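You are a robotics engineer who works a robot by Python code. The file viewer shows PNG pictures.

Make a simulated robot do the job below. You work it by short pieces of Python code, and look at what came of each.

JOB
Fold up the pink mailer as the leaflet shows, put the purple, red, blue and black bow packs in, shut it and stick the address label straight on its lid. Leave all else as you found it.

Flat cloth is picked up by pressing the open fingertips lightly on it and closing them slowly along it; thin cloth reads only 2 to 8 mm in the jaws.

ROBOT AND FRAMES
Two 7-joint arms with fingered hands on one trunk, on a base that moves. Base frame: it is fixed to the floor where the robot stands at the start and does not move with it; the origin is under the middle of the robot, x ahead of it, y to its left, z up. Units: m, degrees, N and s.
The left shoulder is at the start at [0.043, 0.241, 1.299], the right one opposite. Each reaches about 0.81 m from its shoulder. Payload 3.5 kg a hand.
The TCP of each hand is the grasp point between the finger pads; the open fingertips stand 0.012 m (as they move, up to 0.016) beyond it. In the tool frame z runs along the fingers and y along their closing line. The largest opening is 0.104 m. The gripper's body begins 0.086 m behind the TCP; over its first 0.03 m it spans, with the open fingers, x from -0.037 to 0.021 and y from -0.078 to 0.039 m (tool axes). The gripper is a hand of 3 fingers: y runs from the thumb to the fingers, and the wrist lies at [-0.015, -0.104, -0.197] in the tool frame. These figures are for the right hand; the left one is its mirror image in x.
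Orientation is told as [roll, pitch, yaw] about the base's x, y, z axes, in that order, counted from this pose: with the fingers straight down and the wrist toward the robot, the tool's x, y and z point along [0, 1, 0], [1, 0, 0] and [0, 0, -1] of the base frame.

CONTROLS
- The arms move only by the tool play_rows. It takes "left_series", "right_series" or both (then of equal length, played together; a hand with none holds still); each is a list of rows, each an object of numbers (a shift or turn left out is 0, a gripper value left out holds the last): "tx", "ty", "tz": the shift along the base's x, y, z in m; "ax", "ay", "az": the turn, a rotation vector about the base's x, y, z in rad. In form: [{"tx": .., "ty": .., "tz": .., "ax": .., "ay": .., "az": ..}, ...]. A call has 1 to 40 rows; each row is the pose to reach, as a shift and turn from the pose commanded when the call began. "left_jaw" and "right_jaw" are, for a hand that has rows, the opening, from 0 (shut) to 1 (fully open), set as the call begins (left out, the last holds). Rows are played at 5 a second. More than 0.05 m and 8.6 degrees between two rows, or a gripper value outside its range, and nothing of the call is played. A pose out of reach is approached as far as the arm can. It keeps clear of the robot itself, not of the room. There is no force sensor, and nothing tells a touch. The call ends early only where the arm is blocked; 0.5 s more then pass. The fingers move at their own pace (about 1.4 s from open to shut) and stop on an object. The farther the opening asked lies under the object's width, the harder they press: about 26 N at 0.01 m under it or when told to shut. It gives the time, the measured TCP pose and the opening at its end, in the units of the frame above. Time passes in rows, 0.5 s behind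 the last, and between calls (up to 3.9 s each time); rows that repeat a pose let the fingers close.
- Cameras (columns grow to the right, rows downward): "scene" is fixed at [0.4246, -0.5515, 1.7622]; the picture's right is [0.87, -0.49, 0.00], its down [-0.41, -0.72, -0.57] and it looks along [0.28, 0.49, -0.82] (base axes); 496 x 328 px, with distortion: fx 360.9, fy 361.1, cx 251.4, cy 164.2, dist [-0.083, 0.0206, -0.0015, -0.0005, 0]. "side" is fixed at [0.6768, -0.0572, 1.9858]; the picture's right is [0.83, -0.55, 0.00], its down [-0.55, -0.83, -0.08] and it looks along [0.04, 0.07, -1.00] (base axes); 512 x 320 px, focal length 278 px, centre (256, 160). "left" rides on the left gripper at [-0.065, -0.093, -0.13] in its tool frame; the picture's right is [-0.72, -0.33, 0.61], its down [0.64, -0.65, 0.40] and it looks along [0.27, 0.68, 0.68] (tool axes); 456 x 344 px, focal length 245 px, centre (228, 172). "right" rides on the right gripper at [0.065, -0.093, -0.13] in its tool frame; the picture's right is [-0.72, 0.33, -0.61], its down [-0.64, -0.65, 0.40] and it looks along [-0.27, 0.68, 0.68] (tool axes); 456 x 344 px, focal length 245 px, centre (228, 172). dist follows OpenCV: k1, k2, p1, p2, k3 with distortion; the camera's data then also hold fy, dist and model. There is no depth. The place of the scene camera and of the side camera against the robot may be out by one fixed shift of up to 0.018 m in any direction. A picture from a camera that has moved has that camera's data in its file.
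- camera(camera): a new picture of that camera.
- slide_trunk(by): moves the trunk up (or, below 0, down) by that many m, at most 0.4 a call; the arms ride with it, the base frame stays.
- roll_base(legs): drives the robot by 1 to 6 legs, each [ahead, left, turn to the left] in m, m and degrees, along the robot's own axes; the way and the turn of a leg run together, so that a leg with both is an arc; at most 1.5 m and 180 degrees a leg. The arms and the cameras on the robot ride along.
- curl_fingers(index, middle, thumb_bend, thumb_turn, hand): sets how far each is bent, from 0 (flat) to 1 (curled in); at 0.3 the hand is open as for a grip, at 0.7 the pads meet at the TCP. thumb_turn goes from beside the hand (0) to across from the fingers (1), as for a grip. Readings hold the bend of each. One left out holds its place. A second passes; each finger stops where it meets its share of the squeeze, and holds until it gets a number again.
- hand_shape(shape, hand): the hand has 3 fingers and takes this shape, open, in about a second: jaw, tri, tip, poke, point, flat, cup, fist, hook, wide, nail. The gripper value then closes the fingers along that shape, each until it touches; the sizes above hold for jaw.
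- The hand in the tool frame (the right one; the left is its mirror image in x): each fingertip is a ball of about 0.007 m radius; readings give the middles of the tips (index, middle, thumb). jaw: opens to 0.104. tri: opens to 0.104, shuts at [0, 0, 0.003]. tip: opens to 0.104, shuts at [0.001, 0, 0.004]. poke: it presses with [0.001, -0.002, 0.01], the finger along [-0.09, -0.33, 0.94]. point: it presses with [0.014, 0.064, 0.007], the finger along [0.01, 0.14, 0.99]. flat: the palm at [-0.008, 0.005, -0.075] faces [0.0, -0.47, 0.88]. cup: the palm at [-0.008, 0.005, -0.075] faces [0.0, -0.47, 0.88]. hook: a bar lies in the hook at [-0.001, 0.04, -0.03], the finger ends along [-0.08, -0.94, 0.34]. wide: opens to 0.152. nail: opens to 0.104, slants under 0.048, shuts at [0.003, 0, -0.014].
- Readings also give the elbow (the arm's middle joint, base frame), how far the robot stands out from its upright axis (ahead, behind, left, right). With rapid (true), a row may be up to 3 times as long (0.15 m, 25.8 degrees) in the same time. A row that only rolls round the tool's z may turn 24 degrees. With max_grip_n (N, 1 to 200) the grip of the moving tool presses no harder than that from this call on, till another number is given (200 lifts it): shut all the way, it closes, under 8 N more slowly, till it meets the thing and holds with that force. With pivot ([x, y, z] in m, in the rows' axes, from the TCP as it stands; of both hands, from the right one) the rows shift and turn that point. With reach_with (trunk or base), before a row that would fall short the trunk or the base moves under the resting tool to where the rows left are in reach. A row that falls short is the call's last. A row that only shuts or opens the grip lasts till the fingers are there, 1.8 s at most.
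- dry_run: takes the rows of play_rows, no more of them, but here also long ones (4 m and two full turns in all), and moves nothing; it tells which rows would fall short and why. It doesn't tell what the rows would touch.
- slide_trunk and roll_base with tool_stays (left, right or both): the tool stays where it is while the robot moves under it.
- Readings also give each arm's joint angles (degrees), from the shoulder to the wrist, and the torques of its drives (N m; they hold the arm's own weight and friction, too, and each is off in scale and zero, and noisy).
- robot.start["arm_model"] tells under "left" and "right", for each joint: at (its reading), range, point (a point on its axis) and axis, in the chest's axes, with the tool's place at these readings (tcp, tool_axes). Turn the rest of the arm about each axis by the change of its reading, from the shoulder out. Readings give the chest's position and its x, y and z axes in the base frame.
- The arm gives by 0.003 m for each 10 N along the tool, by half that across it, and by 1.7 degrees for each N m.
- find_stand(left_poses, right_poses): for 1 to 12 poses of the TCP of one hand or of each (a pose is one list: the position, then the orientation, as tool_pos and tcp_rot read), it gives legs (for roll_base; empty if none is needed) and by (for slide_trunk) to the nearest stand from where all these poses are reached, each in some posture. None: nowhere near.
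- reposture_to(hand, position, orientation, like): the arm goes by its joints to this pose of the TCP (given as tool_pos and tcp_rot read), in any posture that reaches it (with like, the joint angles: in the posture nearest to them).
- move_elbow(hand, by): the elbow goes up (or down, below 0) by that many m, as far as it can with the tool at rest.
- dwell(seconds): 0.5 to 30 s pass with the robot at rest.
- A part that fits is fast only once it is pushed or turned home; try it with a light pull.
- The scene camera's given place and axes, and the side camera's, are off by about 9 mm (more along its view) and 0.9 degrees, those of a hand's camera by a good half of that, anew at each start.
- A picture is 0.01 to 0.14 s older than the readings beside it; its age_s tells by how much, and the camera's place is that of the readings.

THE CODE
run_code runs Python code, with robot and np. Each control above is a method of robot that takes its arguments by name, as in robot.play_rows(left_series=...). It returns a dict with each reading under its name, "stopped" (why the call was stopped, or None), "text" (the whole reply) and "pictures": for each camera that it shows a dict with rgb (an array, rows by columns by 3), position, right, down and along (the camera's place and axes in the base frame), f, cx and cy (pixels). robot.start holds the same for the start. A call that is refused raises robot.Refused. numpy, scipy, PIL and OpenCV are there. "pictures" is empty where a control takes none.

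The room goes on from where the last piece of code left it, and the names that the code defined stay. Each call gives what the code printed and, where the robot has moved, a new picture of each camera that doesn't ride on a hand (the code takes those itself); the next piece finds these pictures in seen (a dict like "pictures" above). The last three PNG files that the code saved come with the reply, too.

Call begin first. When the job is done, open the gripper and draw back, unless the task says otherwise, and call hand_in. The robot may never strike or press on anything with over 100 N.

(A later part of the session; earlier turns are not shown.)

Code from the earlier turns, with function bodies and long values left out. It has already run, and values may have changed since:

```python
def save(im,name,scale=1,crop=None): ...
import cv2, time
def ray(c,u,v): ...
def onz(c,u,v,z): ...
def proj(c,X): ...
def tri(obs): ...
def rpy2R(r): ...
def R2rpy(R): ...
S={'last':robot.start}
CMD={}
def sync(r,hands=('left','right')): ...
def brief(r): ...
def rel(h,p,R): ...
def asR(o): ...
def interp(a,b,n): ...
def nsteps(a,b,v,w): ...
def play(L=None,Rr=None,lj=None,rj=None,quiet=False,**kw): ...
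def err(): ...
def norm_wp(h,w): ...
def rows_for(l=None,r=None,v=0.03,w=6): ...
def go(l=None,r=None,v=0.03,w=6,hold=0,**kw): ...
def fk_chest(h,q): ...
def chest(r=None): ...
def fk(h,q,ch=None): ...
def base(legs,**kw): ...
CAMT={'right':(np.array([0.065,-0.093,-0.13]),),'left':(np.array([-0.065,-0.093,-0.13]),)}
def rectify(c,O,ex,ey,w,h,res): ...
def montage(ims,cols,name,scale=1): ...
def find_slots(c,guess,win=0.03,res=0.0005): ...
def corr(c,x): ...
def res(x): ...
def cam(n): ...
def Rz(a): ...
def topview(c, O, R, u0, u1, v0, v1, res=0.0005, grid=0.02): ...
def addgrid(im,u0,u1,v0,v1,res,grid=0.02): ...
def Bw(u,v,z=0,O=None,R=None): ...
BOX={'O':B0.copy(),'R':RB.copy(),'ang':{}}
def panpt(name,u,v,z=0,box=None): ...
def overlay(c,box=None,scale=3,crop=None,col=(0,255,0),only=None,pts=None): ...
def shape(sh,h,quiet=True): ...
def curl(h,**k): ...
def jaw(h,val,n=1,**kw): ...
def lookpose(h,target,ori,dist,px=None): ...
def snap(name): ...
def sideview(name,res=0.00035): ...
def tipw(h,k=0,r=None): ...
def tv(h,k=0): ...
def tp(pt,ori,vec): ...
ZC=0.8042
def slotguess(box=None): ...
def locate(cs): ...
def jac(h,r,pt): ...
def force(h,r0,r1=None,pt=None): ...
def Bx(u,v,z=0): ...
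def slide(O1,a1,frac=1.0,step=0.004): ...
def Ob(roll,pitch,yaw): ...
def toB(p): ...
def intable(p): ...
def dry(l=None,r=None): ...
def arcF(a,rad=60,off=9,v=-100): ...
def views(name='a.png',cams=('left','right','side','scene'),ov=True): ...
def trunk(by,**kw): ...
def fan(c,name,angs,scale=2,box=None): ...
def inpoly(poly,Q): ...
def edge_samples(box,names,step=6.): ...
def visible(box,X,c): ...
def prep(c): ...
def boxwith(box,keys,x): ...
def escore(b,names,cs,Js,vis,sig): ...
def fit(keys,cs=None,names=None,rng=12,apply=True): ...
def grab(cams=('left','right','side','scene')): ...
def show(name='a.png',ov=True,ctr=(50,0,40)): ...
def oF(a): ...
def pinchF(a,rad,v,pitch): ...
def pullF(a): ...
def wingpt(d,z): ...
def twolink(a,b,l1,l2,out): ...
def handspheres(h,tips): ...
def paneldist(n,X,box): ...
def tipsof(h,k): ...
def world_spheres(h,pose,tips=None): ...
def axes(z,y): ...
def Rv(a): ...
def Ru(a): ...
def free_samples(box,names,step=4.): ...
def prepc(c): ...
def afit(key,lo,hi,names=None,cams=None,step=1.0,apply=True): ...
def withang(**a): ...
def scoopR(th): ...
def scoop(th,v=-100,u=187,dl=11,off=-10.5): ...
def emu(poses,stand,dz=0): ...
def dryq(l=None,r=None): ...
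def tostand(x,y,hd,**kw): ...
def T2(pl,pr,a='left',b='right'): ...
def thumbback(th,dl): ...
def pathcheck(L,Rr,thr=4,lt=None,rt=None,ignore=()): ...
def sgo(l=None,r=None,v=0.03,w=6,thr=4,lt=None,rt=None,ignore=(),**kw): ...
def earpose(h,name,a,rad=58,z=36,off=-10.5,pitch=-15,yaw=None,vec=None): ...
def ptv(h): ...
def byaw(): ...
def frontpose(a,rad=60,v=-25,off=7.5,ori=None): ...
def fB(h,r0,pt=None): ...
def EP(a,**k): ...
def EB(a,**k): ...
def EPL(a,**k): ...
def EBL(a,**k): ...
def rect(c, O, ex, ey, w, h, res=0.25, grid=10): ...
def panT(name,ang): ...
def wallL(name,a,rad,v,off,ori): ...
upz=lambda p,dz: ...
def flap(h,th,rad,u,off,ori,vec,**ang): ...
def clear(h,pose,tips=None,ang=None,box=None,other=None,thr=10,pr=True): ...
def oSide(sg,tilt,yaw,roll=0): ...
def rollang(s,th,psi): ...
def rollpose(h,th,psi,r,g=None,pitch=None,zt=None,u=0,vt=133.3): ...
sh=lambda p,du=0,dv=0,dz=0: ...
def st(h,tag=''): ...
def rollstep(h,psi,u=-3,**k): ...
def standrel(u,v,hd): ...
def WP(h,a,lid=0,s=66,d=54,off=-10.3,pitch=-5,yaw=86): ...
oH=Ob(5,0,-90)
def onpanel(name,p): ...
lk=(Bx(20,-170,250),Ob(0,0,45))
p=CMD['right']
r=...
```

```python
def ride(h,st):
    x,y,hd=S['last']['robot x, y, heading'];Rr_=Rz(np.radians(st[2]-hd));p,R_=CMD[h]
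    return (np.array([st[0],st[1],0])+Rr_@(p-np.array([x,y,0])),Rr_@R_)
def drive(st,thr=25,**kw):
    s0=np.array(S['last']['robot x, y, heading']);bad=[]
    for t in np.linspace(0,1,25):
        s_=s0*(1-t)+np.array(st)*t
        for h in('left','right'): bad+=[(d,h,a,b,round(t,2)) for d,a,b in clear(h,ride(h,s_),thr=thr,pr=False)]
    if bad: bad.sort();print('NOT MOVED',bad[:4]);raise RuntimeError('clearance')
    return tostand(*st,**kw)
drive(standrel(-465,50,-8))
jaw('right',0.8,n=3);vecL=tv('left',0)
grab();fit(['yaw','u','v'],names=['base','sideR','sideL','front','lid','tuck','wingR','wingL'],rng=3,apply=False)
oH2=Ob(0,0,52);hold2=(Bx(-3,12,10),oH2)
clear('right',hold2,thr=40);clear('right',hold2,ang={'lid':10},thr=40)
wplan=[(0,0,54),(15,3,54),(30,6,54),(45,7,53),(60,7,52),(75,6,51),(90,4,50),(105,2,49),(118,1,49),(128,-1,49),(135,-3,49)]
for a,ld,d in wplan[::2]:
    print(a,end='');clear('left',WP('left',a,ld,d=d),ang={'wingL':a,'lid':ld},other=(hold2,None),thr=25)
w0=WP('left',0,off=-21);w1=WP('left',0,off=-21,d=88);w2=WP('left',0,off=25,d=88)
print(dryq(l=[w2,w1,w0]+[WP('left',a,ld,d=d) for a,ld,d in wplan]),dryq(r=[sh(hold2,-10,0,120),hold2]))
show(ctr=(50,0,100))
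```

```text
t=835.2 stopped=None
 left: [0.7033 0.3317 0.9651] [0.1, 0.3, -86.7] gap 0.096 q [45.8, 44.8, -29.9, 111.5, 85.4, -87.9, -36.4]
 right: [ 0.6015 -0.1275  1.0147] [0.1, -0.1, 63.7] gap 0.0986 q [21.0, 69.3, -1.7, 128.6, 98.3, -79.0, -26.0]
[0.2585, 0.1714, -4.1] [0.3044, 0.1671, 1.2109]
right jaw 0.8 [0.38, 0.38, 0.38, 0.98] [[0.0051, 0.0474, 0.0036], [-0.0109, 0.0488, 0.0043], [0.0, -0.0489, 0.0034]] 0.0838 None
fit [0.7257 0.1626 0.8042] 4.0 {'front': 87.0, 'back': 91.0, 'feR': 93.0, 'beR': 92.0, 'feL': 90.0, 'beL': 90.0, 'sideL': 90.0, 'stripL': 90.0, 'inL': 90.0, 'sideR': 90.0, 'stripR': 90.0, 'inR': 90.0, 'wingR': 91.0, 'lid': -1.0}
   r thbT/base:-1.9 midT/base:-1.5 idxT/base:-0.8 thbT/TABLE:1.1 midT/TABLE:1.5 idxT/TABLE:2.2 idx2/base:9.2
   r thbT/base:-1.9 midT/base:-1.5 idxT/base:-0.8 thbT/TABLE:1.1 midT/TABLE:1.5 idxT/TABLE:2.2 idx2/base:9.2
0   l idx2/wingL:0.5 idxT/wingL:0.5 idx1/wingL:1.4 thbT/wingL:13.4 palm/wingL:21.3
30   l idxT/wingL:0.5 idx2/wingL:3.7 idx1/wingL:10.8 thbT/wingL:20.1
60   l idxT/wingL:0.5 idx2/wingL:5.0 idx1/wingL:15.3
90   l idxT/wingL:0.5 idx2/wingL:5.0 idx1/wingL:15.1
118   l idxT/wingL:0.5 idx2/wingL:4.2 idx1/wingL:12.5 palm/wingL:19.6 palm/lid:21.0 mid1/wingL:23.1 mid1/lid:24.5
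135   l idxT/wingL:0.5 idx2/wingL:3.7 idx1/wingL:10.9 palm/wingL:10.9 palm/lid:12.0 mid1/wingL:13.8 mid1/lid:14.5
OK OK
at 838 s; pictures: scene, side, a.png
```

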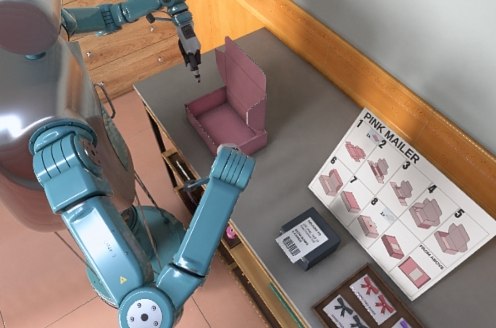

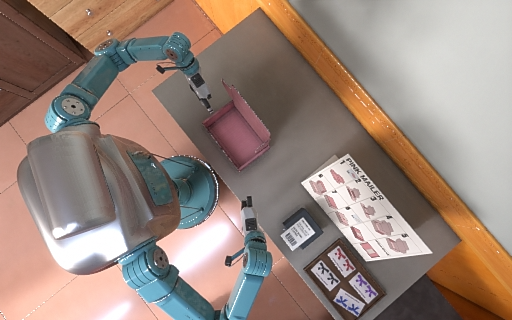

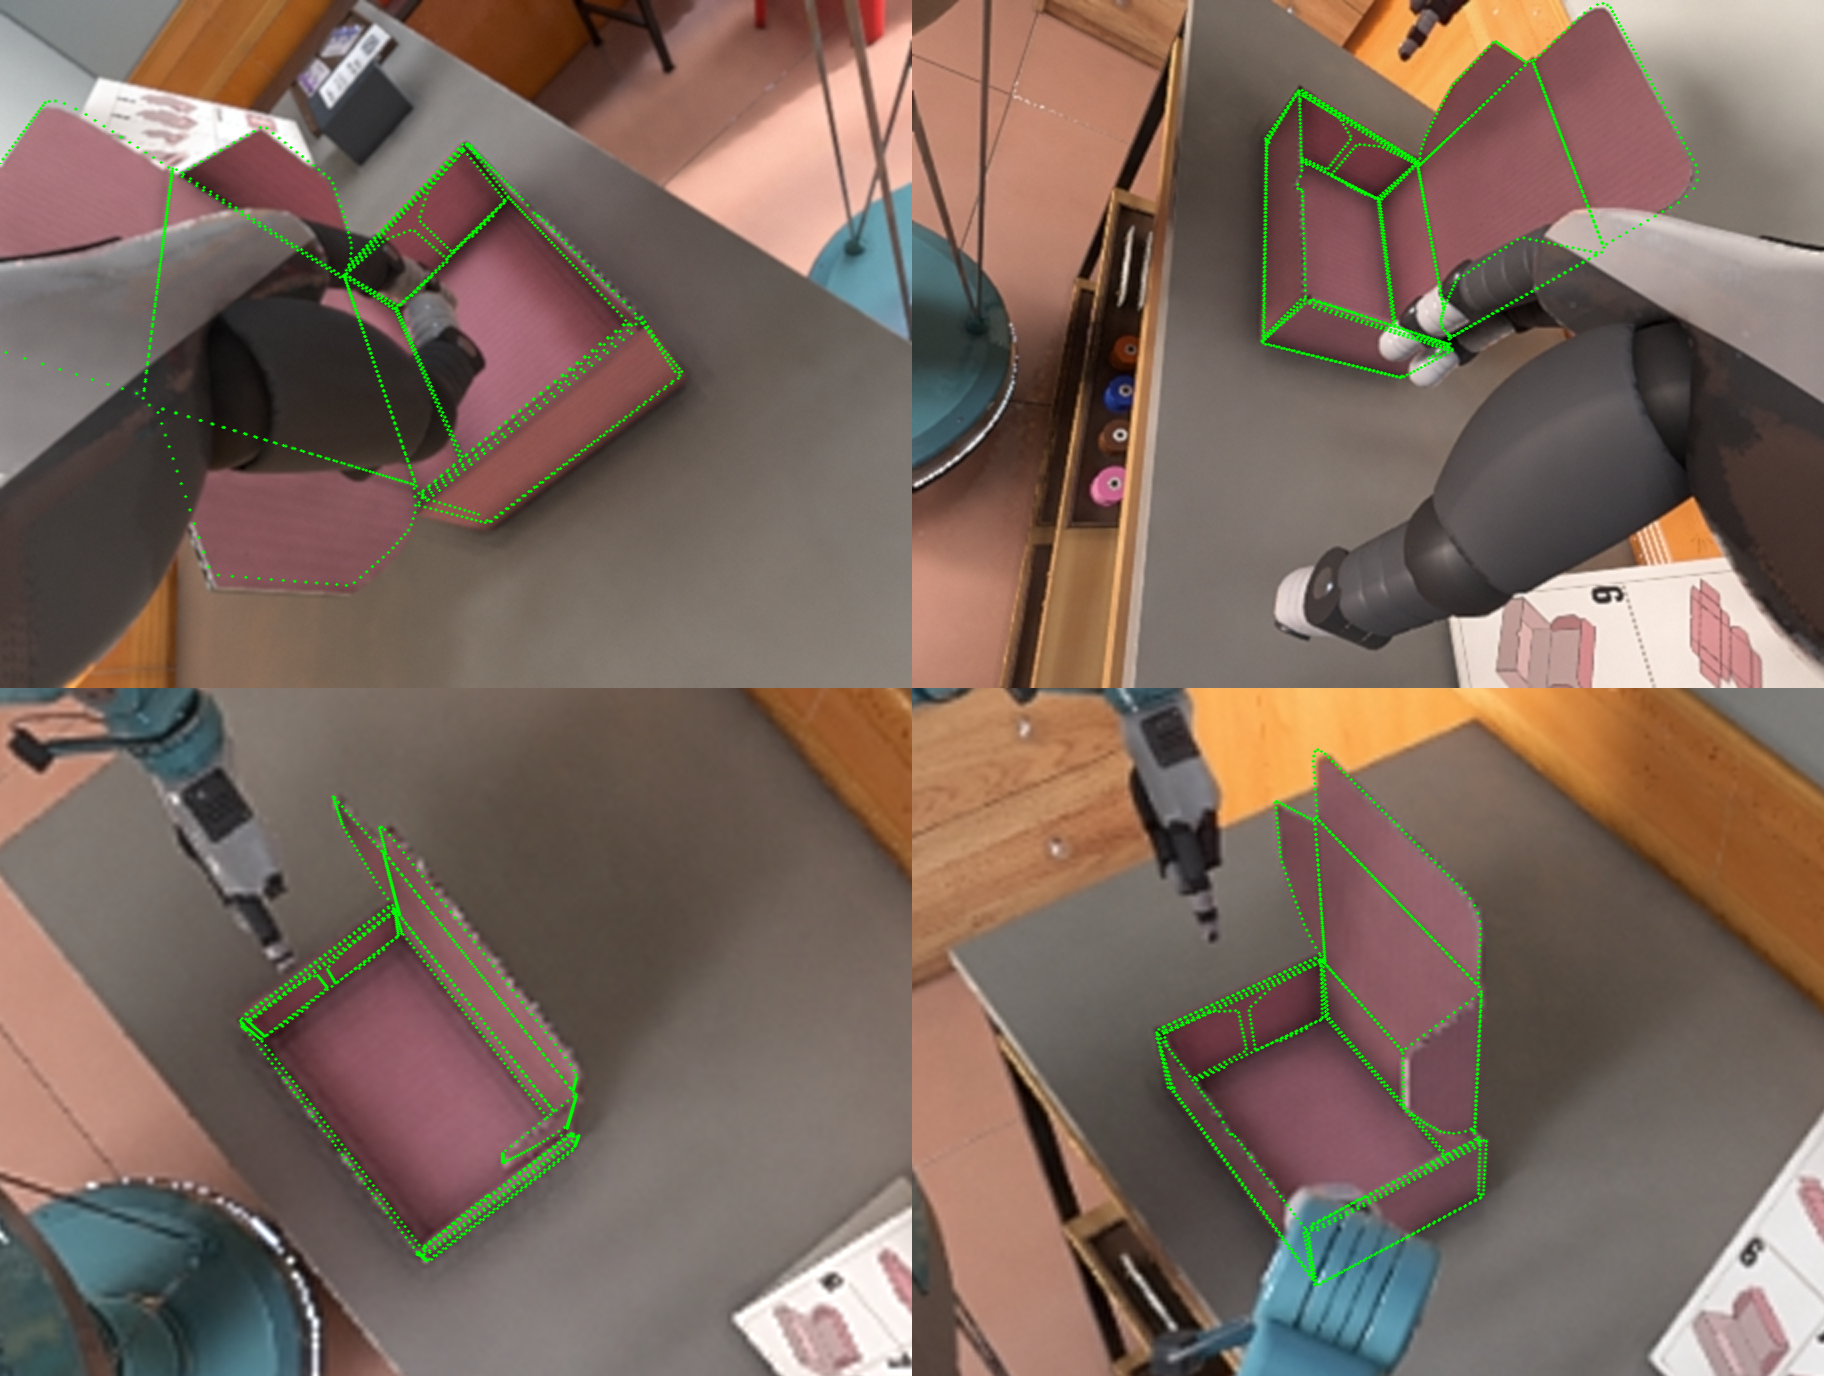

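```python
BOX['O']=np.array([0.7245,0.1612,ZC])
hold2=(Bx(-3,12,10),oH2)
w0=WP('left',0,off=-21);w1=WP('left',0,off=-21,d=90);w2=WP('left',0,off=25,d=90)
sgo(l=[(Bx(0,260,160),Ob(0,-5,-86)),w2,w1,w0],v=0.02,thr=5)
sgo(r=[(Bx(-70,-150,150),Ob(0,0,55)),sh(hold2,-15,0,110),sh(hold2,0,0,8)],v=0.025,thr=3)
r0=S['last'];go(r=[sh(hold2,0,0,-13)],v=0.004,quiet=True);print(force('right',r0,pt=np.array(r0['right_tool_pos'])))
r_ref=S['last'];brief(r_ref)
for a,ld,d in wplan[:8]:
    go(l=[WP('left',a,ld,d=d)],v=0.006,quiet=True);st('left',a)
BOX['ang'].update(wingL=105,lid=3)
grab();afit('lid',-10,25,names=['tuck','wingR']);afit('wingL',80,125,apply=False);print(onpanel('wingL',tipw('left')));show(ctr=(50,0,100))
```

```text
[ 0.6  0.7 24.6]
t=846.9 stopped=None
 left: [0.8106 0.398  0.937 ] [0.0, -5.0, -81.7] gap 0.096 q [53.0, 39.8, -28.0, 77.1, 87.4, -87.3, -60.2]
 right: [0.721  0.1748 0.8131] [-0.2, -1.0, 56.3] gap 0.0823 q [42.8, 13.3, -56.0, 92.3, 39.3, -64.0, -4.1]
0 [ 0.3 -0.1 -0.3] [ 95.2 229.5 133.5] [ 87.2 166.  139.4] [ 79.5 199.6 163.1] [0.29, 1.0, 0.98, 0.87] 0.096 None
15 [ 1.3 -0.4  0.5] [ 76.1 228.7 133.3] [ 68.4 165.2 139.2] [ 60.5 198.8 162.9] [0.28, 1.0, 0.98, 0.87] 0.0001 None
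30 [ 2.1 -0.2 -0.5] [ 60.  225.3 131.1] [ 52.3 163.1 136.4] [ 44.5 195.3 160.6] [0.29, 1.0, 0.98, 0.87] 0.0962 None
45 [2.  0.8 0.1] [ 46.8 220.  129.1] [ 37.6 157.  133.4] [ 31.3 190.  158.7] [0.29, 1.0, 0.98, 0.87] 0.0 None
60 [1.5 0.8 0.5] [ 37.4 208.2 127.2] [ 28.1 144.5 133.3] [ 21.8 178.3 156.8] [0.29, 1.0, 0.98, 0.87] 0.096 None
75 [0.6 2.1 1.1] [ 32.4 195.9 126.8] [ 23.2 132.9 131.7] [ 16.8 166.  156.4] [0.29, 1.0, 0.98, 0.87] 0.096 None
90 [0.1 2.6 1.6] [ 31.5 183.9 128. ] [ 22.6 120.2 133.3] [ 15.9 154.  157.6] [0.29, 1.0, 0.98, 0.87] 0.0001 None
105 [-0.4  3.2  1.7] [ 34.2 171.  130.5] [ 24.4 107.9 136.2] [ 18.5 141.1 160. ] [0.29, 1.0, 0.98, 0.87] 0.096 None
lid 5.0 {'left': (5.0, 64.2), 'right': (-10.0, 0.0), 'side': (5.0, 19.6), 'scene': (6.0, 27.7)}
wingL 103.0 {'left': (98.0, 9.1), 'right': (103.0, 16.9), 'side': (105.0, 1.7), 'scene': (104.0, 3.2)}
[221.9436 157.7488  -9.5522]
at 855 s; pictures: scene, side, a.png
```

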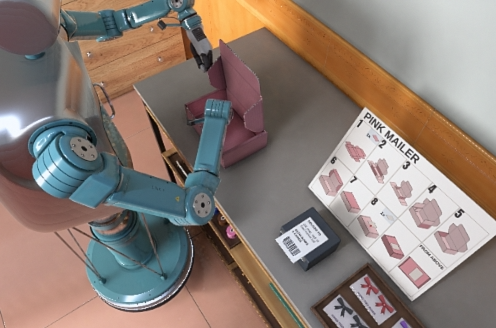

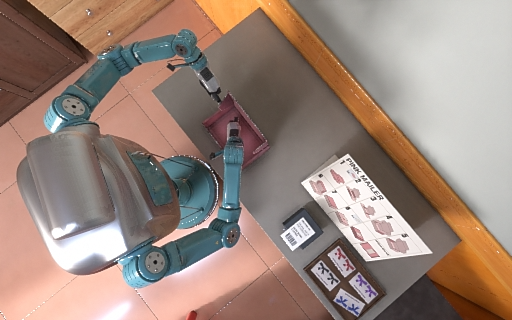

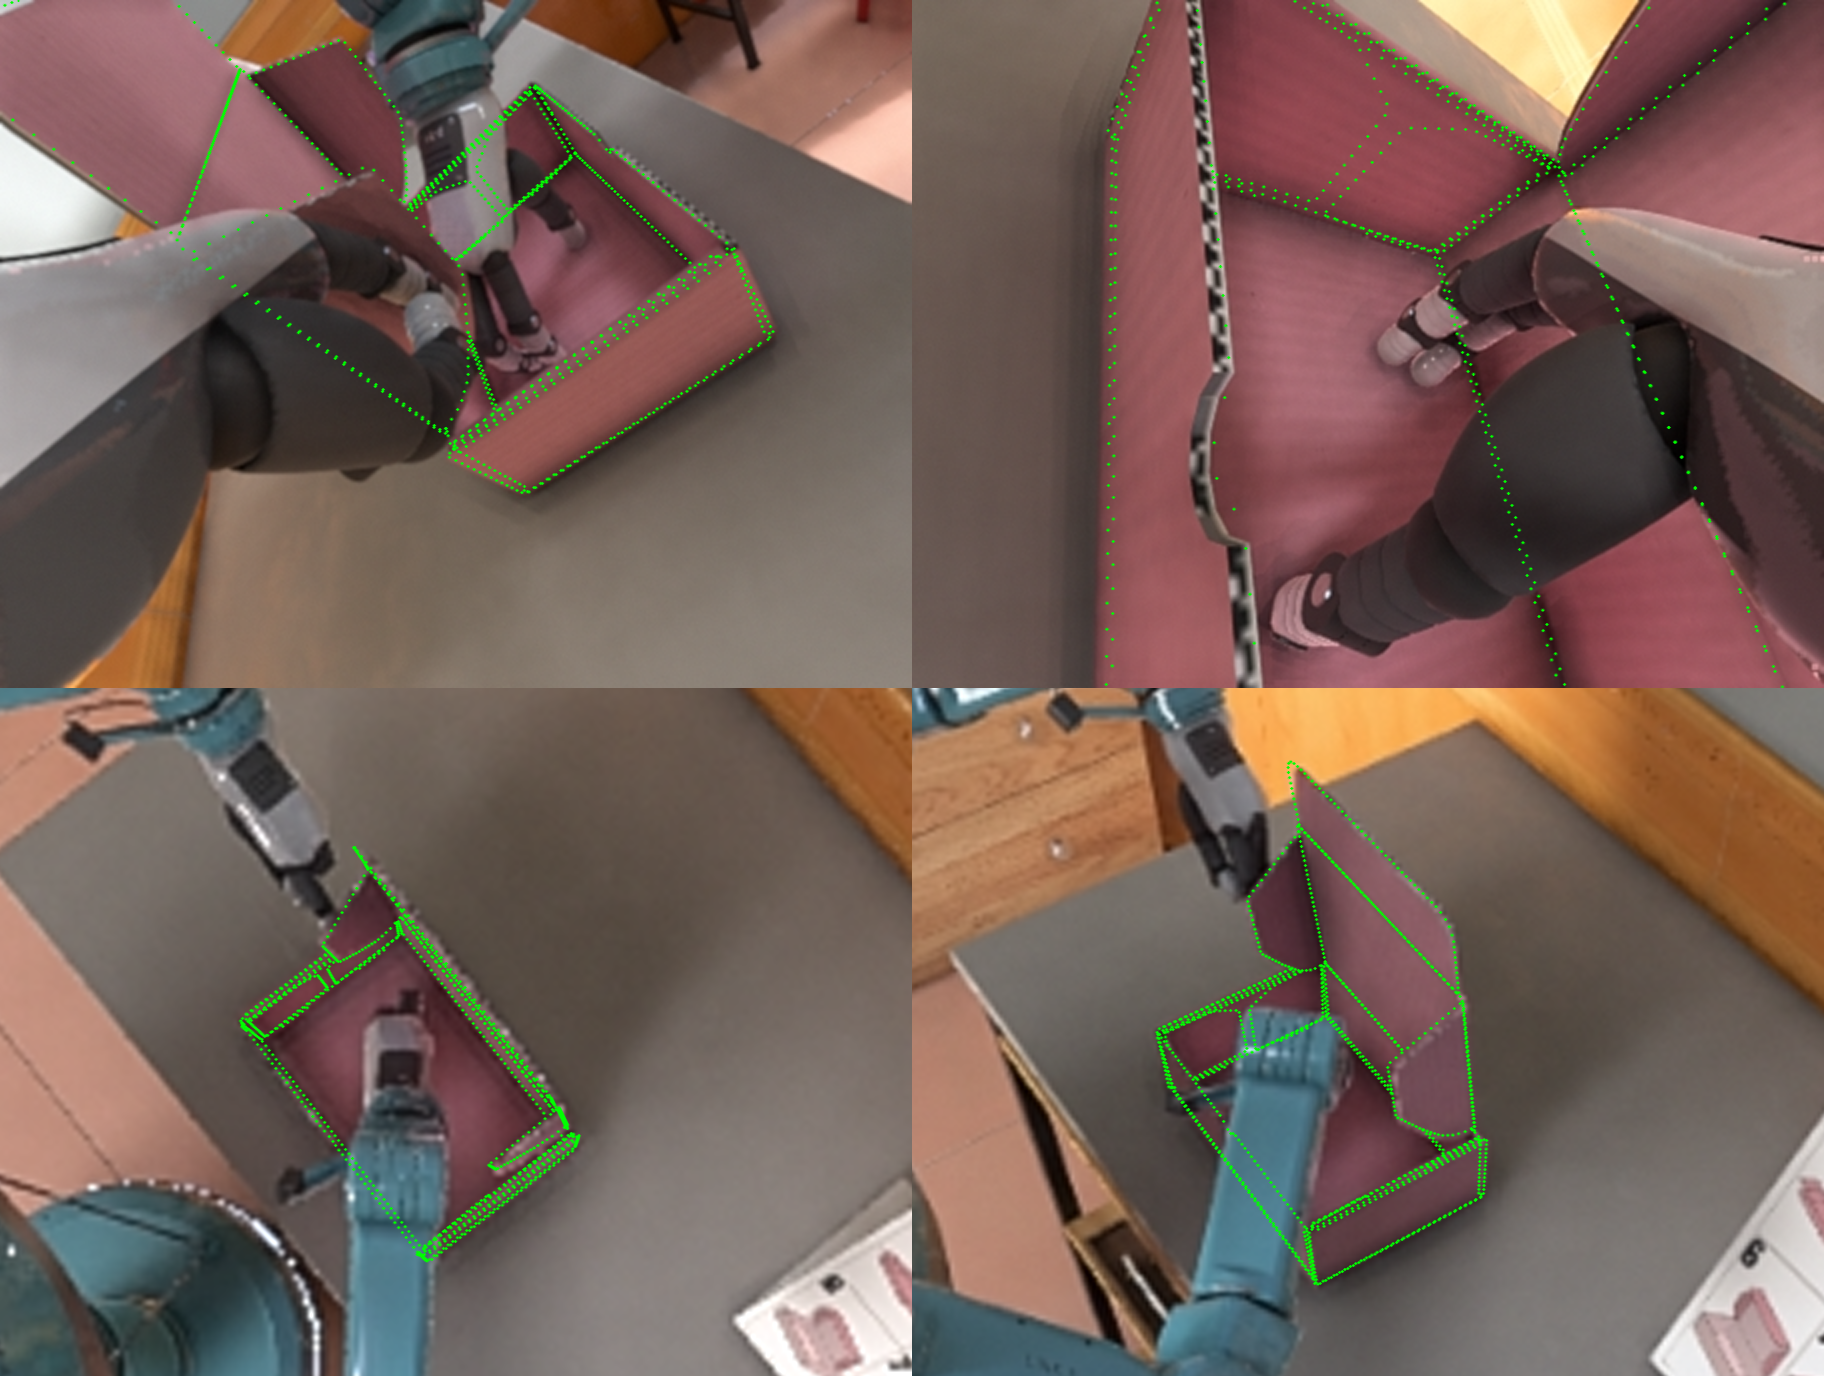

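```python
for a,ld,d in [(118,1,49),(128,-1,49),(136,-3,49)]:
    go(l=[WP('left',a,ld,d=d)],v=0.006,quiet=True,hold=1);st('left',a)
go(l=[WP('left',a,0,d=49) for a in (125,110,95,80,65)],v=0.005,quiet=True)
BOX['ang'].update(wingL=91,lid=0)
go(r=[sh(hold2,0,0,12)],v=0.006,quiet=True)
lkL=(Bx(-60,185,190),Ob(0,-15,-25));lkR=(Bx(-60,-185,190),Ob(0,-15,25))
print(dryq(l=[lkL],r=[sh(hold2,-15,0,110),lkR]))
sgo(r=[sh(hold2,-15,0,110),(Bx(-70,-150,160),Ob(0,0,50))],l=[(Bx(-20,240,170),Ob(0,0,-70))],v=0.025,thr=1)
grab();afit('lid',-10,25,names=['tuck']);afit('wingL',75,110);afit('wingR',75,110);show(ctr=(50,0,100))
```

```text
118 [-0.6  2.1  0.7] [ 36.2 160.4 131.8] [ 27.4  96.8 137.1] [ 20.5 130.5 161.3] [0.29, 1.0, 0.98, 0.87] 0.0 None
128 [-1.   2.9  0.7] [ 41.2 151.2 133.2] [ 31.8  88.4 138.2] [ 25.4 121.3 162.7] [0.29, 1.0, 0.98, 0.87] 0.0961 None
136 [-1.6  3.9  1.7] [ 48.8 146.5 134.5] [ 39.5  83.6 139.5] [ 33.1 116.5 164. ] [0.29, 1.0, 0.98, 0.87] 0.0961 None
left hand would fall short: row 1, 2 (row 1: joint 4 at its end (1 is at the shoulder); short by 0.031 m and 15.0 degrees; the last pose is in reach w
lid -1.0 {'left': (-1.0, 26.1), 'right': (9.0, 19.2), 'side': (-1.0, 21.7), 'scene': (0.0, 26.9)}
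wingL 91.0 {'left': (91.0, 7.6), 'right': (92.0, 11.0), 'side': (93.0, 1.6), 'scene': (94.0, 2.6)}
wingR 97.0 {'left': (97.0, 6.7), 'right': (97.0, 11.0), 'side': (75.0, 1.4), 'scene': (87.0, 1.3)}
at 866 s; pictures: scene, side, a.png
```

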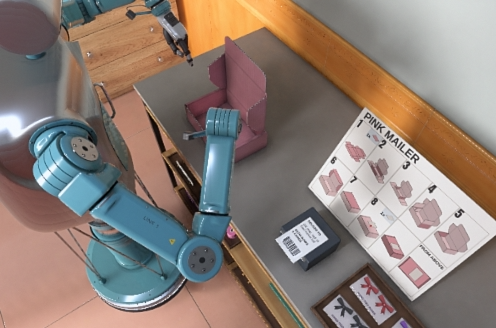

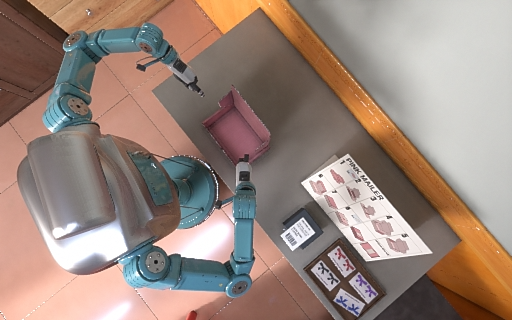

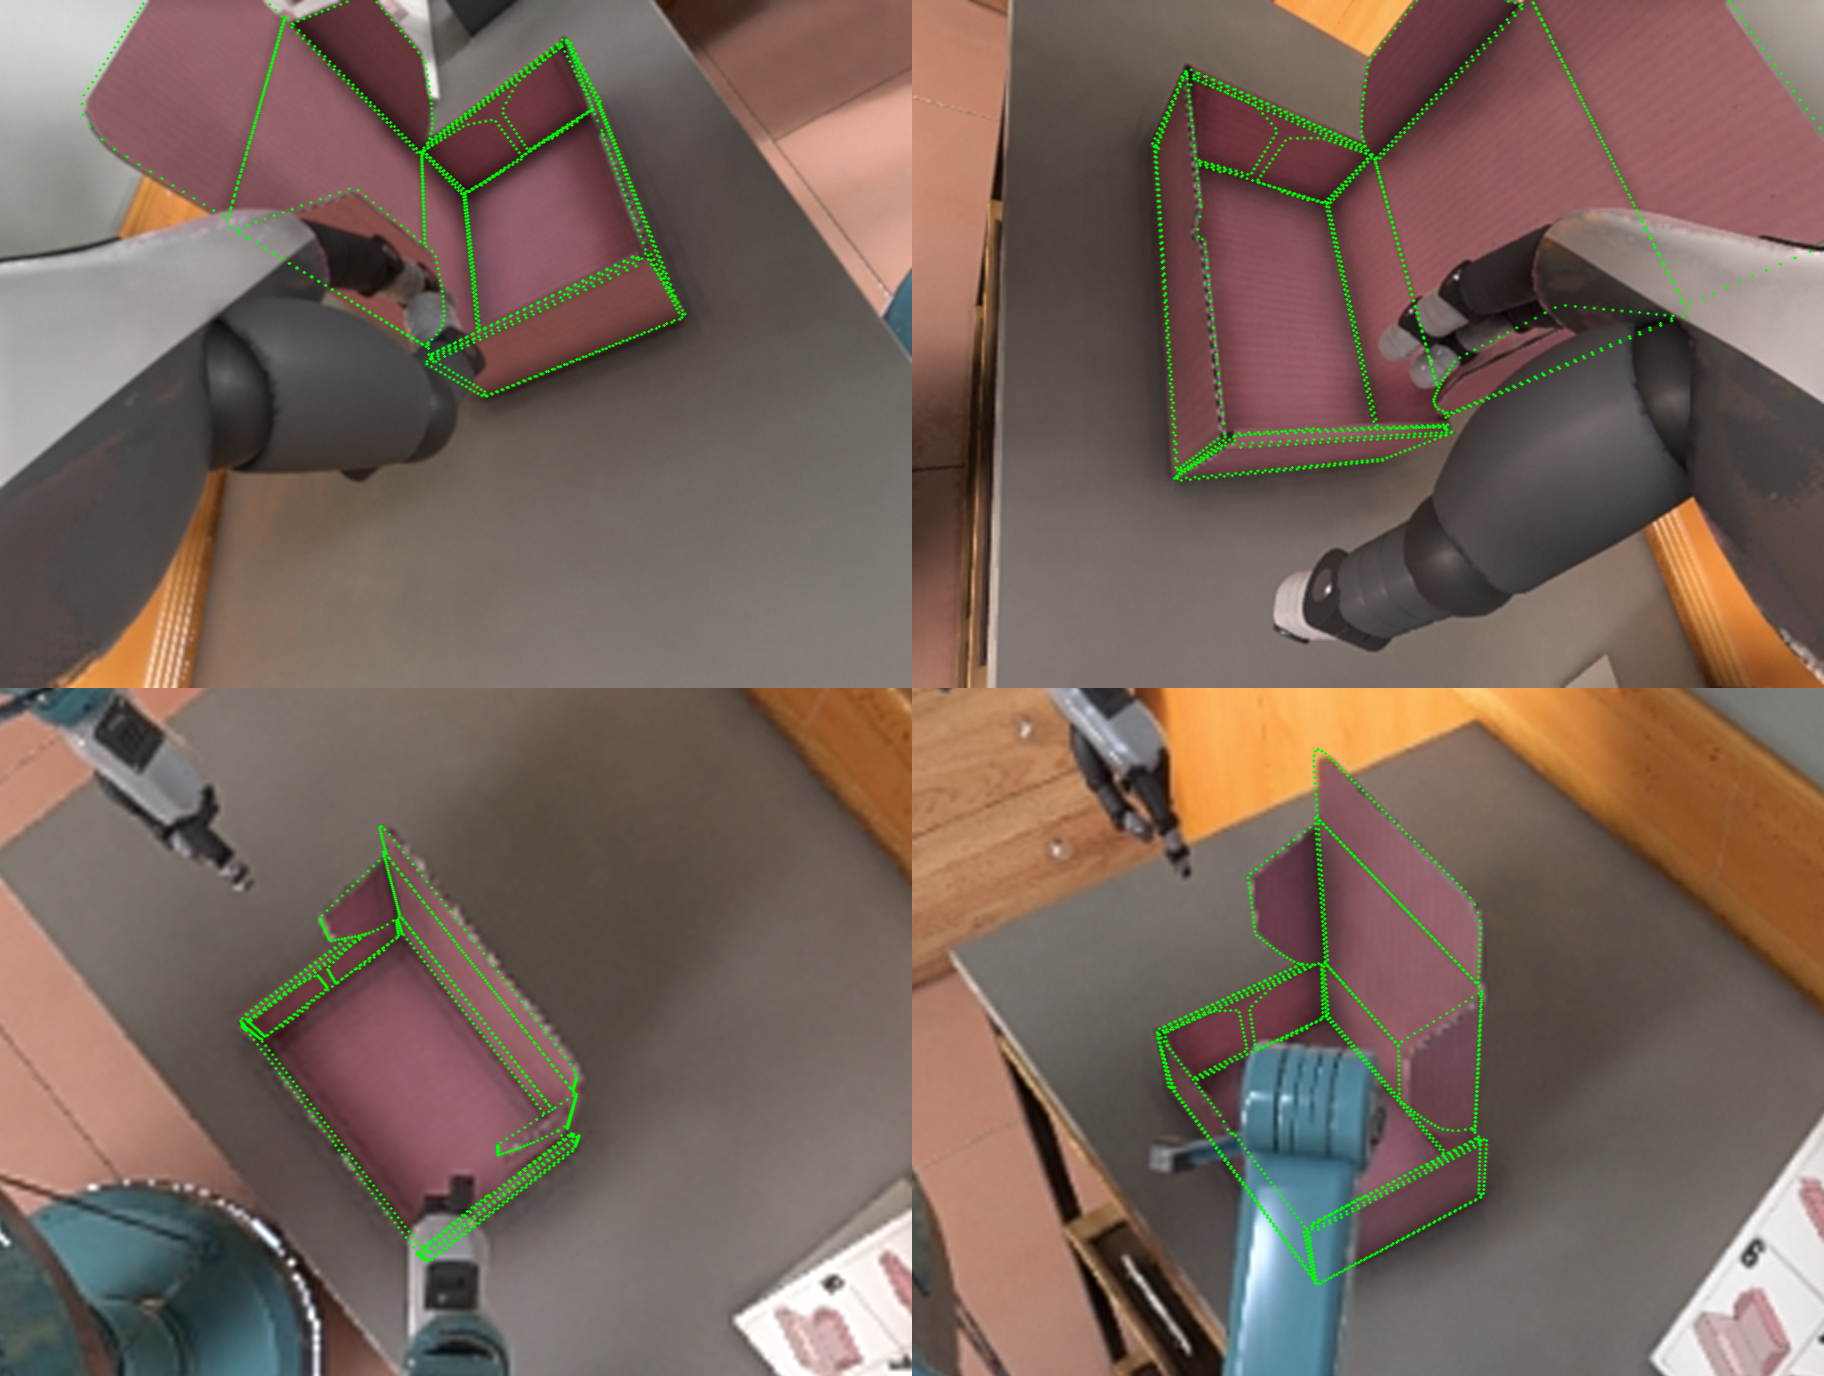

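```python
BOX['ang'].update(wingR=89,wingL=91,lid=-1)
def rb(ahead,left,z,rpy):
    x,y,hd=S['last']['robot x, y, heading'];R_=Rz(np.radians(hd));return (np.array([x,y,0])+R_@np.array([ahead,left,z]),R_@rpy2R(rpy))
pl=rb(0.27,0.42,0.93,[0,0,-30]);pr_=rb(0.40,-0.30,1.0,[0,0,30])
print(dryq(l=[pl],r=[pr_]))
sgo(l=[pl],r=[pr_],v=0.03,thr=10)
drive((0.29,-0.27,5.8))
tgt=np.array([0.765,-0.57,0.82])
for ori in ([0,0,20],[0,10,0],[-10,15,0],[0,20,-10]):
    p=lookpose('right',tgt,rpy2R(ori),0.33,px=(120,150));print(ori,np.round(p[0],3),dryq(r=[p]),end='');clear('right',p,thr=60)
```

```text
OK
t=871.0 stopped=None
 left: [0.5155 0.176  0.9321] [0.0, -0.2, -23.9] gap 0.0961 q [-36.7, 38.7, 55.3, 133.2, 82.0, -79.6, -30.5]
 right: [ 0.7177 -0.5268  1.0012] [-0.2, 0.0, 35.8] gap 0.0851 q [11.5, 69.9, 3.5, 134.5, 72.4, -73.7, 13.0]
[0.2927, -0.2653, 6.0] [0.3363, -0.2644, 1.2113]
[0, 0, 20] [ 0.717 -0.692  0.965] OK   r 
[0, 10, 0] [ 0.704 -0.668  0.978] OK   r 
[-10, 15, 0] [ 0.722 -0.641  0.996] OK   r 
[0, 20, -10] [ 0.716 -0.661  0.986] OK   r
at 871 s; pictures: scene, side
```

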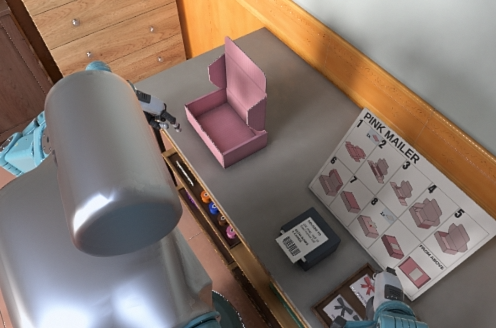

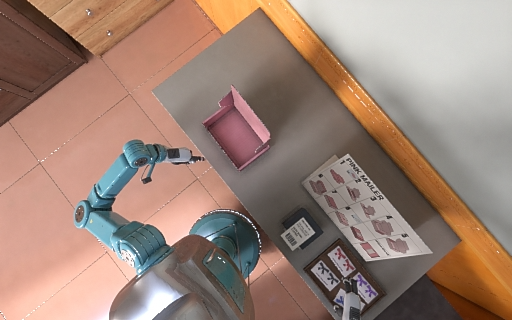

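```python
V=[]
for ori,dist,t in (([0,15,0],0.31,[0.765,-0.57,0.82]),([0,0,45],0.31,[0.765,-0.57,0.82])):
    p=lookpose('right',np.array(t),rpy2R(ori),dist,px=(115,160))
    sgo(r=[p],v=0.025,thr=15);V.append(cam('right'));print(np.round(p[0],3),np.round(V[-1]['position'],3))
montage([cv2.resize(c['rgb'],None,fx=2,fy=2,interpolation=cv2.INTER_CUBIC) for c in V],2,'a.png')
```

```text
[ 0.736 -0.662  0.967] [ 0.682 -0.592  1.108]
[ 0.784 -0.682  0.955] [ 0.672 -0.695  1.075]
at 876 s; pictures: scene, side, a.png
```

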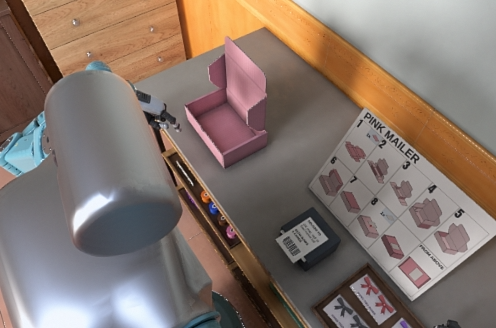

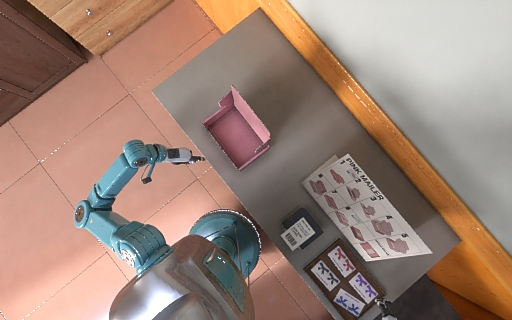

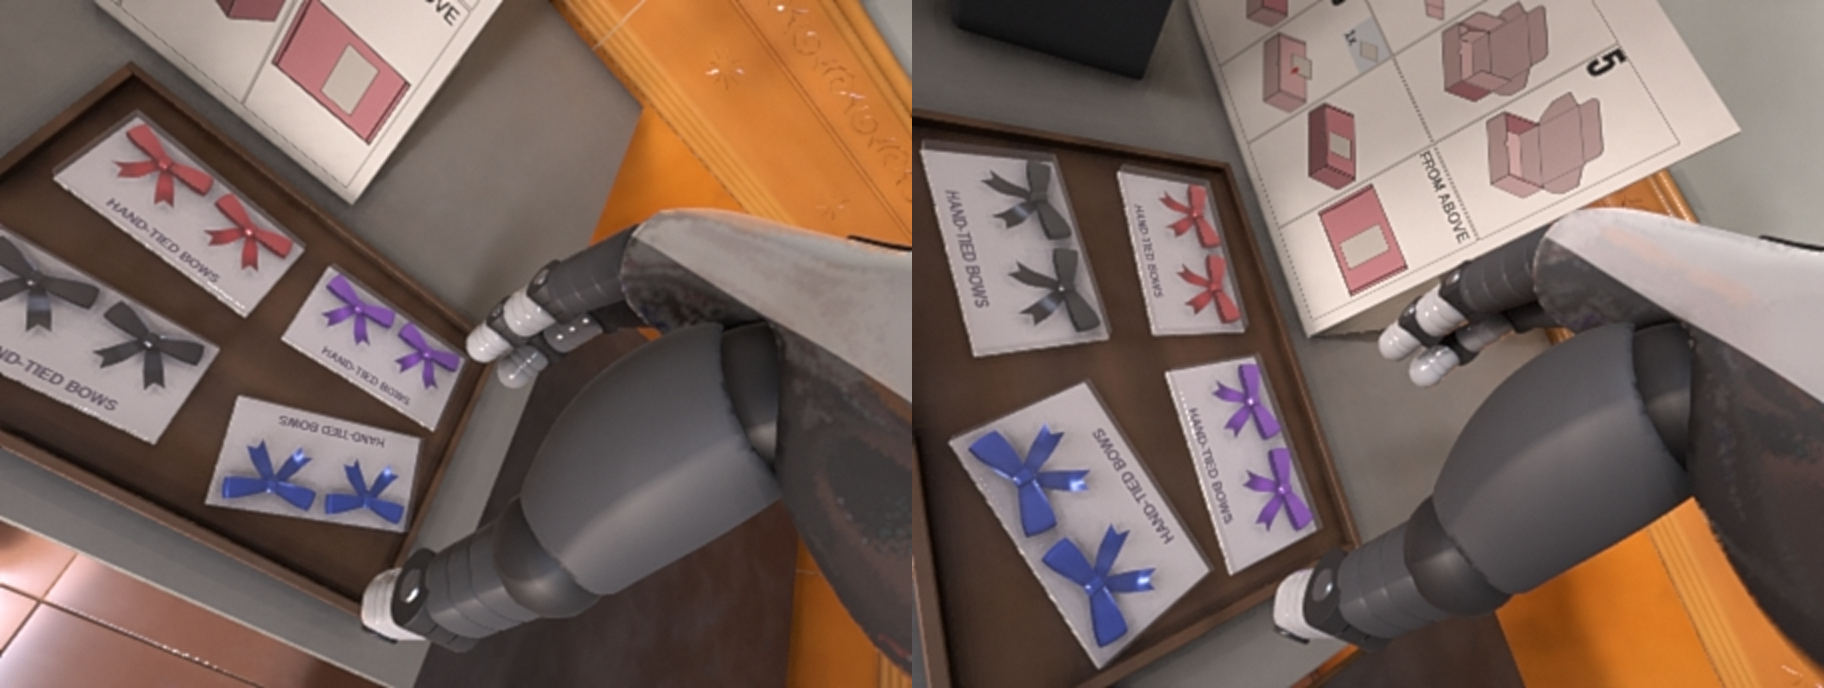

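```python
def TT2(a,b): X,e=tri([(V[0],a[0]/2,a[1]/2),(V[1],(b[0]-912)/2,b[1]/2)]);return np.round(X,4),e
for nm,a,b in [('red nl',(53,177),(1117,172)),('red fr',(305,248),(1245,331)),('red nr',(245,316),(1152,335)),('blk fr',(218,346),(1108,338)),('blk nr',(154,443),(973,355)),
  ('pur nl',(281,340),(1166,373)),('pur fl',(334,267),(1255,357)),('pur nr',(434,430),(1228,572)),('blu fl',(238,397),(1087,382)),('blu fr',(420,438),(1213,567)),('blu nr',(402,533),(1100,668)),('blu nl',(205,503),(949,441)),
  ('tray fl',(132,63),(1228,162)),('knot red1',(165,165),(1197,214)),('knot red2',(248,231),(1217,288)),('knot blu1',(268,487),(1024,478)),('knot blk2',(150,342),(1061,288)),('leaf br',(354,205),(1314,336))]:
    print(nm,*TT2(a,b))
def rectW(c,x1,y1,z,w,h,res=0.4,grid=20):
    # top view: columns toward -y from y1, rows toward -x from x1 (m); w,h in mm
    im=rectify(c,np.array([x1,y1,z]),np.array([0,-1.,0]),np.array([-1.,0,0]),w/1000,h/1000,res/1000);im=np.ascontiguousarray(im)
    for i in range(0,int(w),grid):
        cv2.putText(im,str(int(round(y1*1000-i))),(int(i/res)-14,12),0,0.38,(255,255,0),1)
        for j in range(0,int(h),grid): cv2.circle(im,(int(i/res),int(j/res)),1,(0,255,0),-1)
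    for j in range(0,int(h),grid): cv2.putText(im,str(int(round(x1*1000-j))),(0,int(j/res)+4),0,0.38,(255,255,0),1)
    return im
montage([rectW(c,0.90,-0.42,0.808,300,270,res=0.33) for c in V],2,'a.png')
montage([cv2.resize(V[1]['rgb'][60:190,0:180],None,fx=6,fy=6,interpolation=cv2.INTER_CUBIC)],1,'b.png')
```

```text
red nl [ 0.7714 -0.4497  0.8012] [0.0019, 0.0019]
red fr [ 0.8379 -0.5652  0.8032] [0.0019, 0.0019]
red nr [ 0.777  -0.5681  0.8016] [0.0021, 0.0021]
blk fr [ 0.7538 -0.5689  0.7986] [0.0022, 0.0022]
blk nr [ 0.6932 -0.5803  0.8036] [0.0019, 0.0019]
pur nl [ 0.7799 -0.5932  0.8031] [0.0011, 0.0011]
pur fl [ 0.8379 -0.5869  0.8092] [0.0024, 0.0024]
pur nr [ 0.7949 -0.7082  0.8073] [0.0027, 0.0027]
blu fl [ 0.7379 -0.5966  0.8041] [0.0007, 0.0007]
blu fr [ 0.7859 -0.7033  0.8069] [0.0011, 0.0011]
blu nr [ 0.7305 -0.7281  0.8044] [0.0009, 0.0009]
blu nl [ 0.6835 -0.6203  0.8033] [0.0015, 0.0015]
tray fl [ 0.8482 -0.4286  0.815 ] [0.0018, 0.0018]
knot red1 [ 0.8157 -0.4798  0.8106] [0.001, 0.001]
knot red2 [ 0.8208 -0.5349  0.8061] [0.0004, 0.0004]
knot blu1 [ 0.708  -0.6417  0.8057] [0.0007, 0.0007]
knot blk2 [ 0.7315 -0.5435  0.8076] [0.0023, 0.0023]
leaf br [ 0.8919 -0.5686  0.8036] [0.0002, 0.0002]
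at 876 s; pictures: a.png, b.png
```

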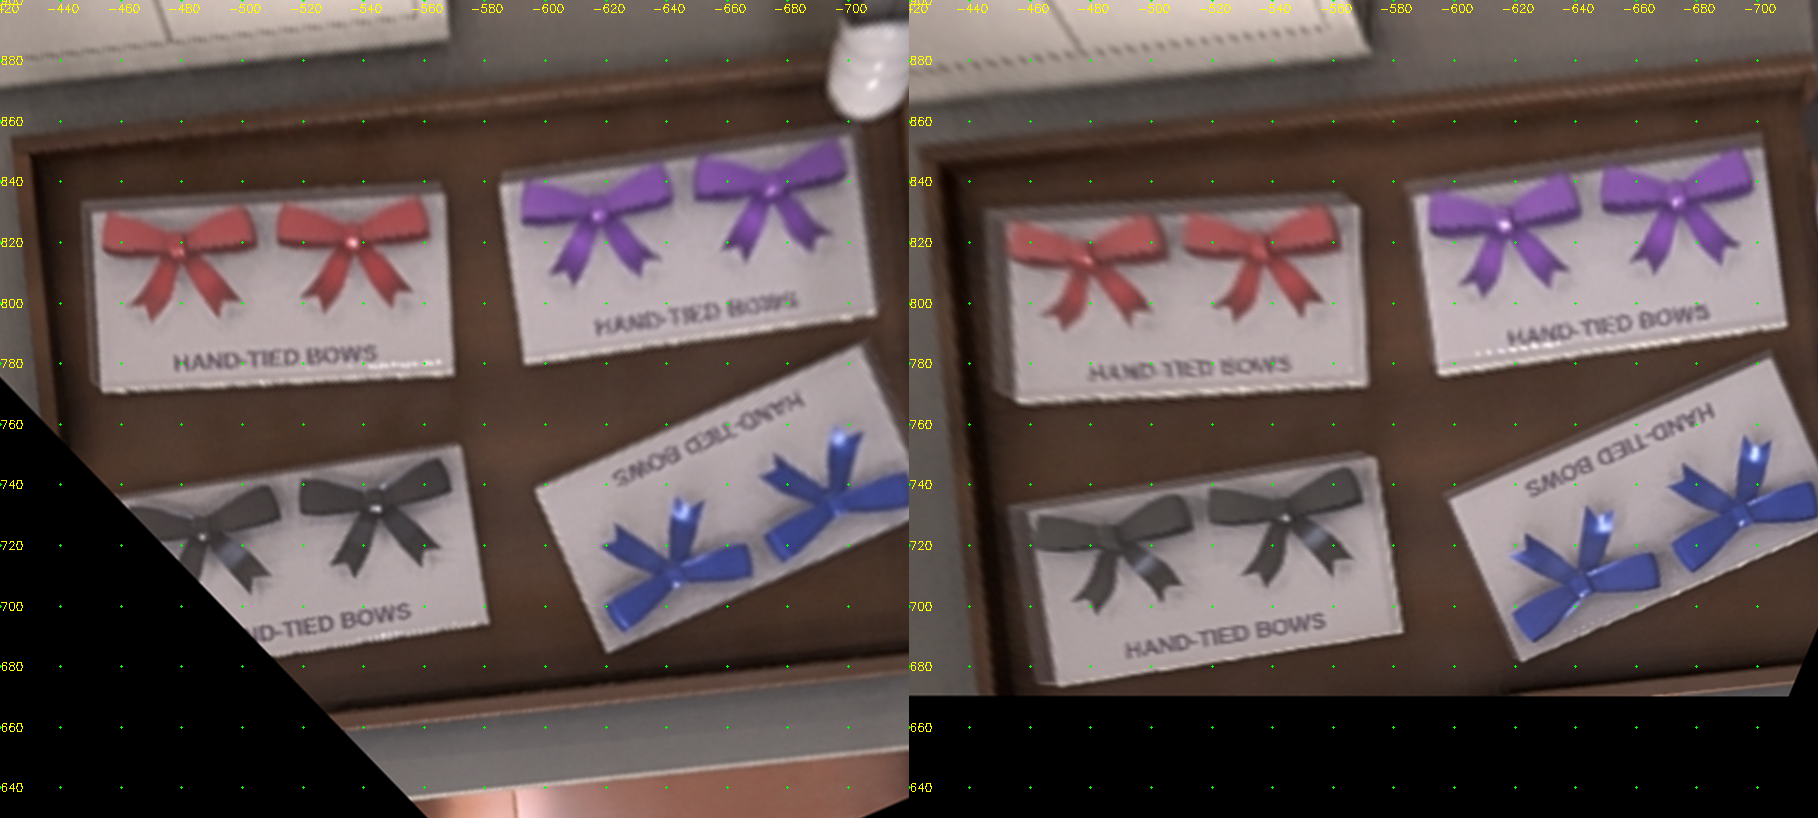

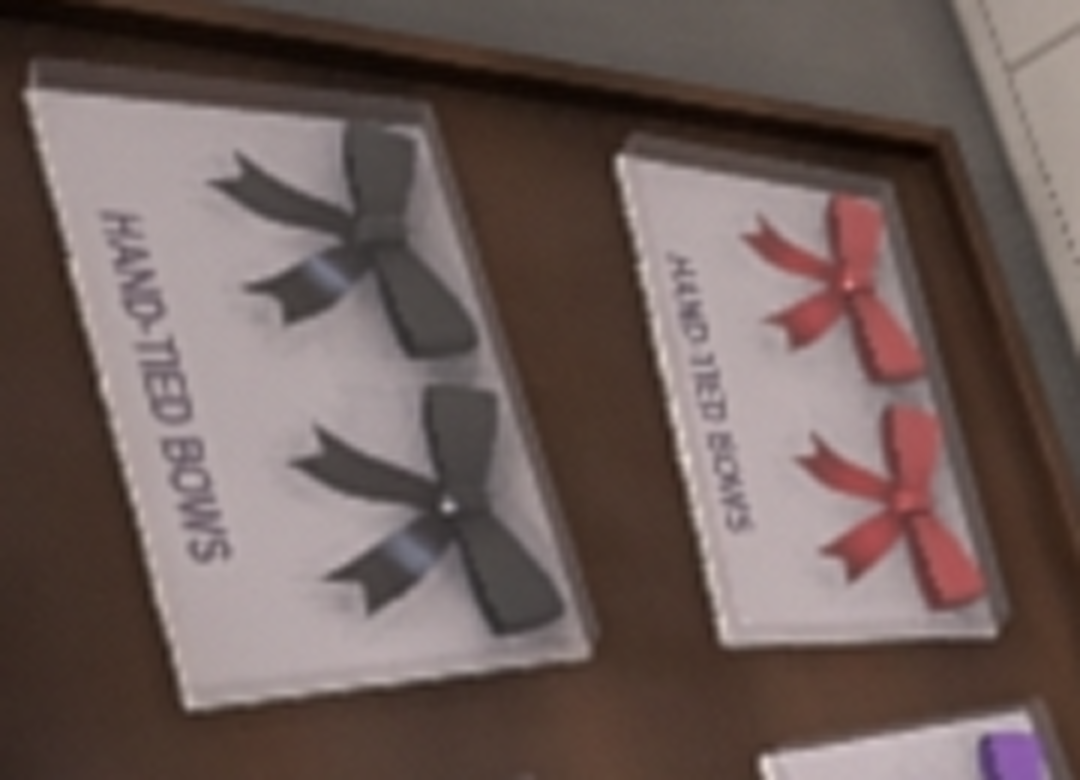

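```python
PACK={'purple':(0.8155,-0.648,7.7),'red':(0.8015,-0.511,2.5),'blue':(0.7335,-0.663,23.8),'black':(0.7125,-0.521,8.7)}
print(S['last']['stands out'],S['last']['right_elbow'])
for pos,ori in (([0.45,-0.72,0.97],[0,25,-70]),([0.40,-0.75,0.95],[0,35,-60]),([0.45,-0.70,0.97],[0,45,-40]),([0.45,-0.70,0.97],[0,60,0]),([0.5,-0.70,0.97],[-20,70,0])):
    R_=rpy2R(ori);print(pos,ori,np.round(R_@CAMT['right'][1][:,2],2),dryq(r=[(np.array(pos),R_)]))
print(np.round(onz(S['c']['side'],190,313,0.45),3),np.round(onz(S['c']['side'],190,313,0.0),3))
c=cam('left');save(c,'a.png',2)
```

```text
[0.515, 0.24, 0.538, 0.602] [0.4481, -0.7758, 1.0977]
[0.45, -0.72, 0.97] [0, 25, -70] [-0.14 -0.4  -0.9 ] right hand would fall short: row 1 (row 1: joint 4 at its end (1 is at the shoulder); short by 0.073 m and 25.0 degrees; the last pose is in reach wit
[0.4, -0.75, 0.95] [0, 35, -60] [-0.15 -0.28 -0.95] OK
[0.45, -0.7, 0.97] [0, 45, -40] [-0.17 -0.21 -0.96] OK
[0.45, -0.7, 0.97] [0, 60, 0] [-0.25 -0.27 -0.93] OK
[0.5, -0.7, 0.97] [-20, 70, 0] [-0.28 -0.48 -0.83] OK
[ 0.014 -0.425  0.45 ] [-0.178 -0.532  0.   ]
at 876 s; pictures: scene, side, a.png
```

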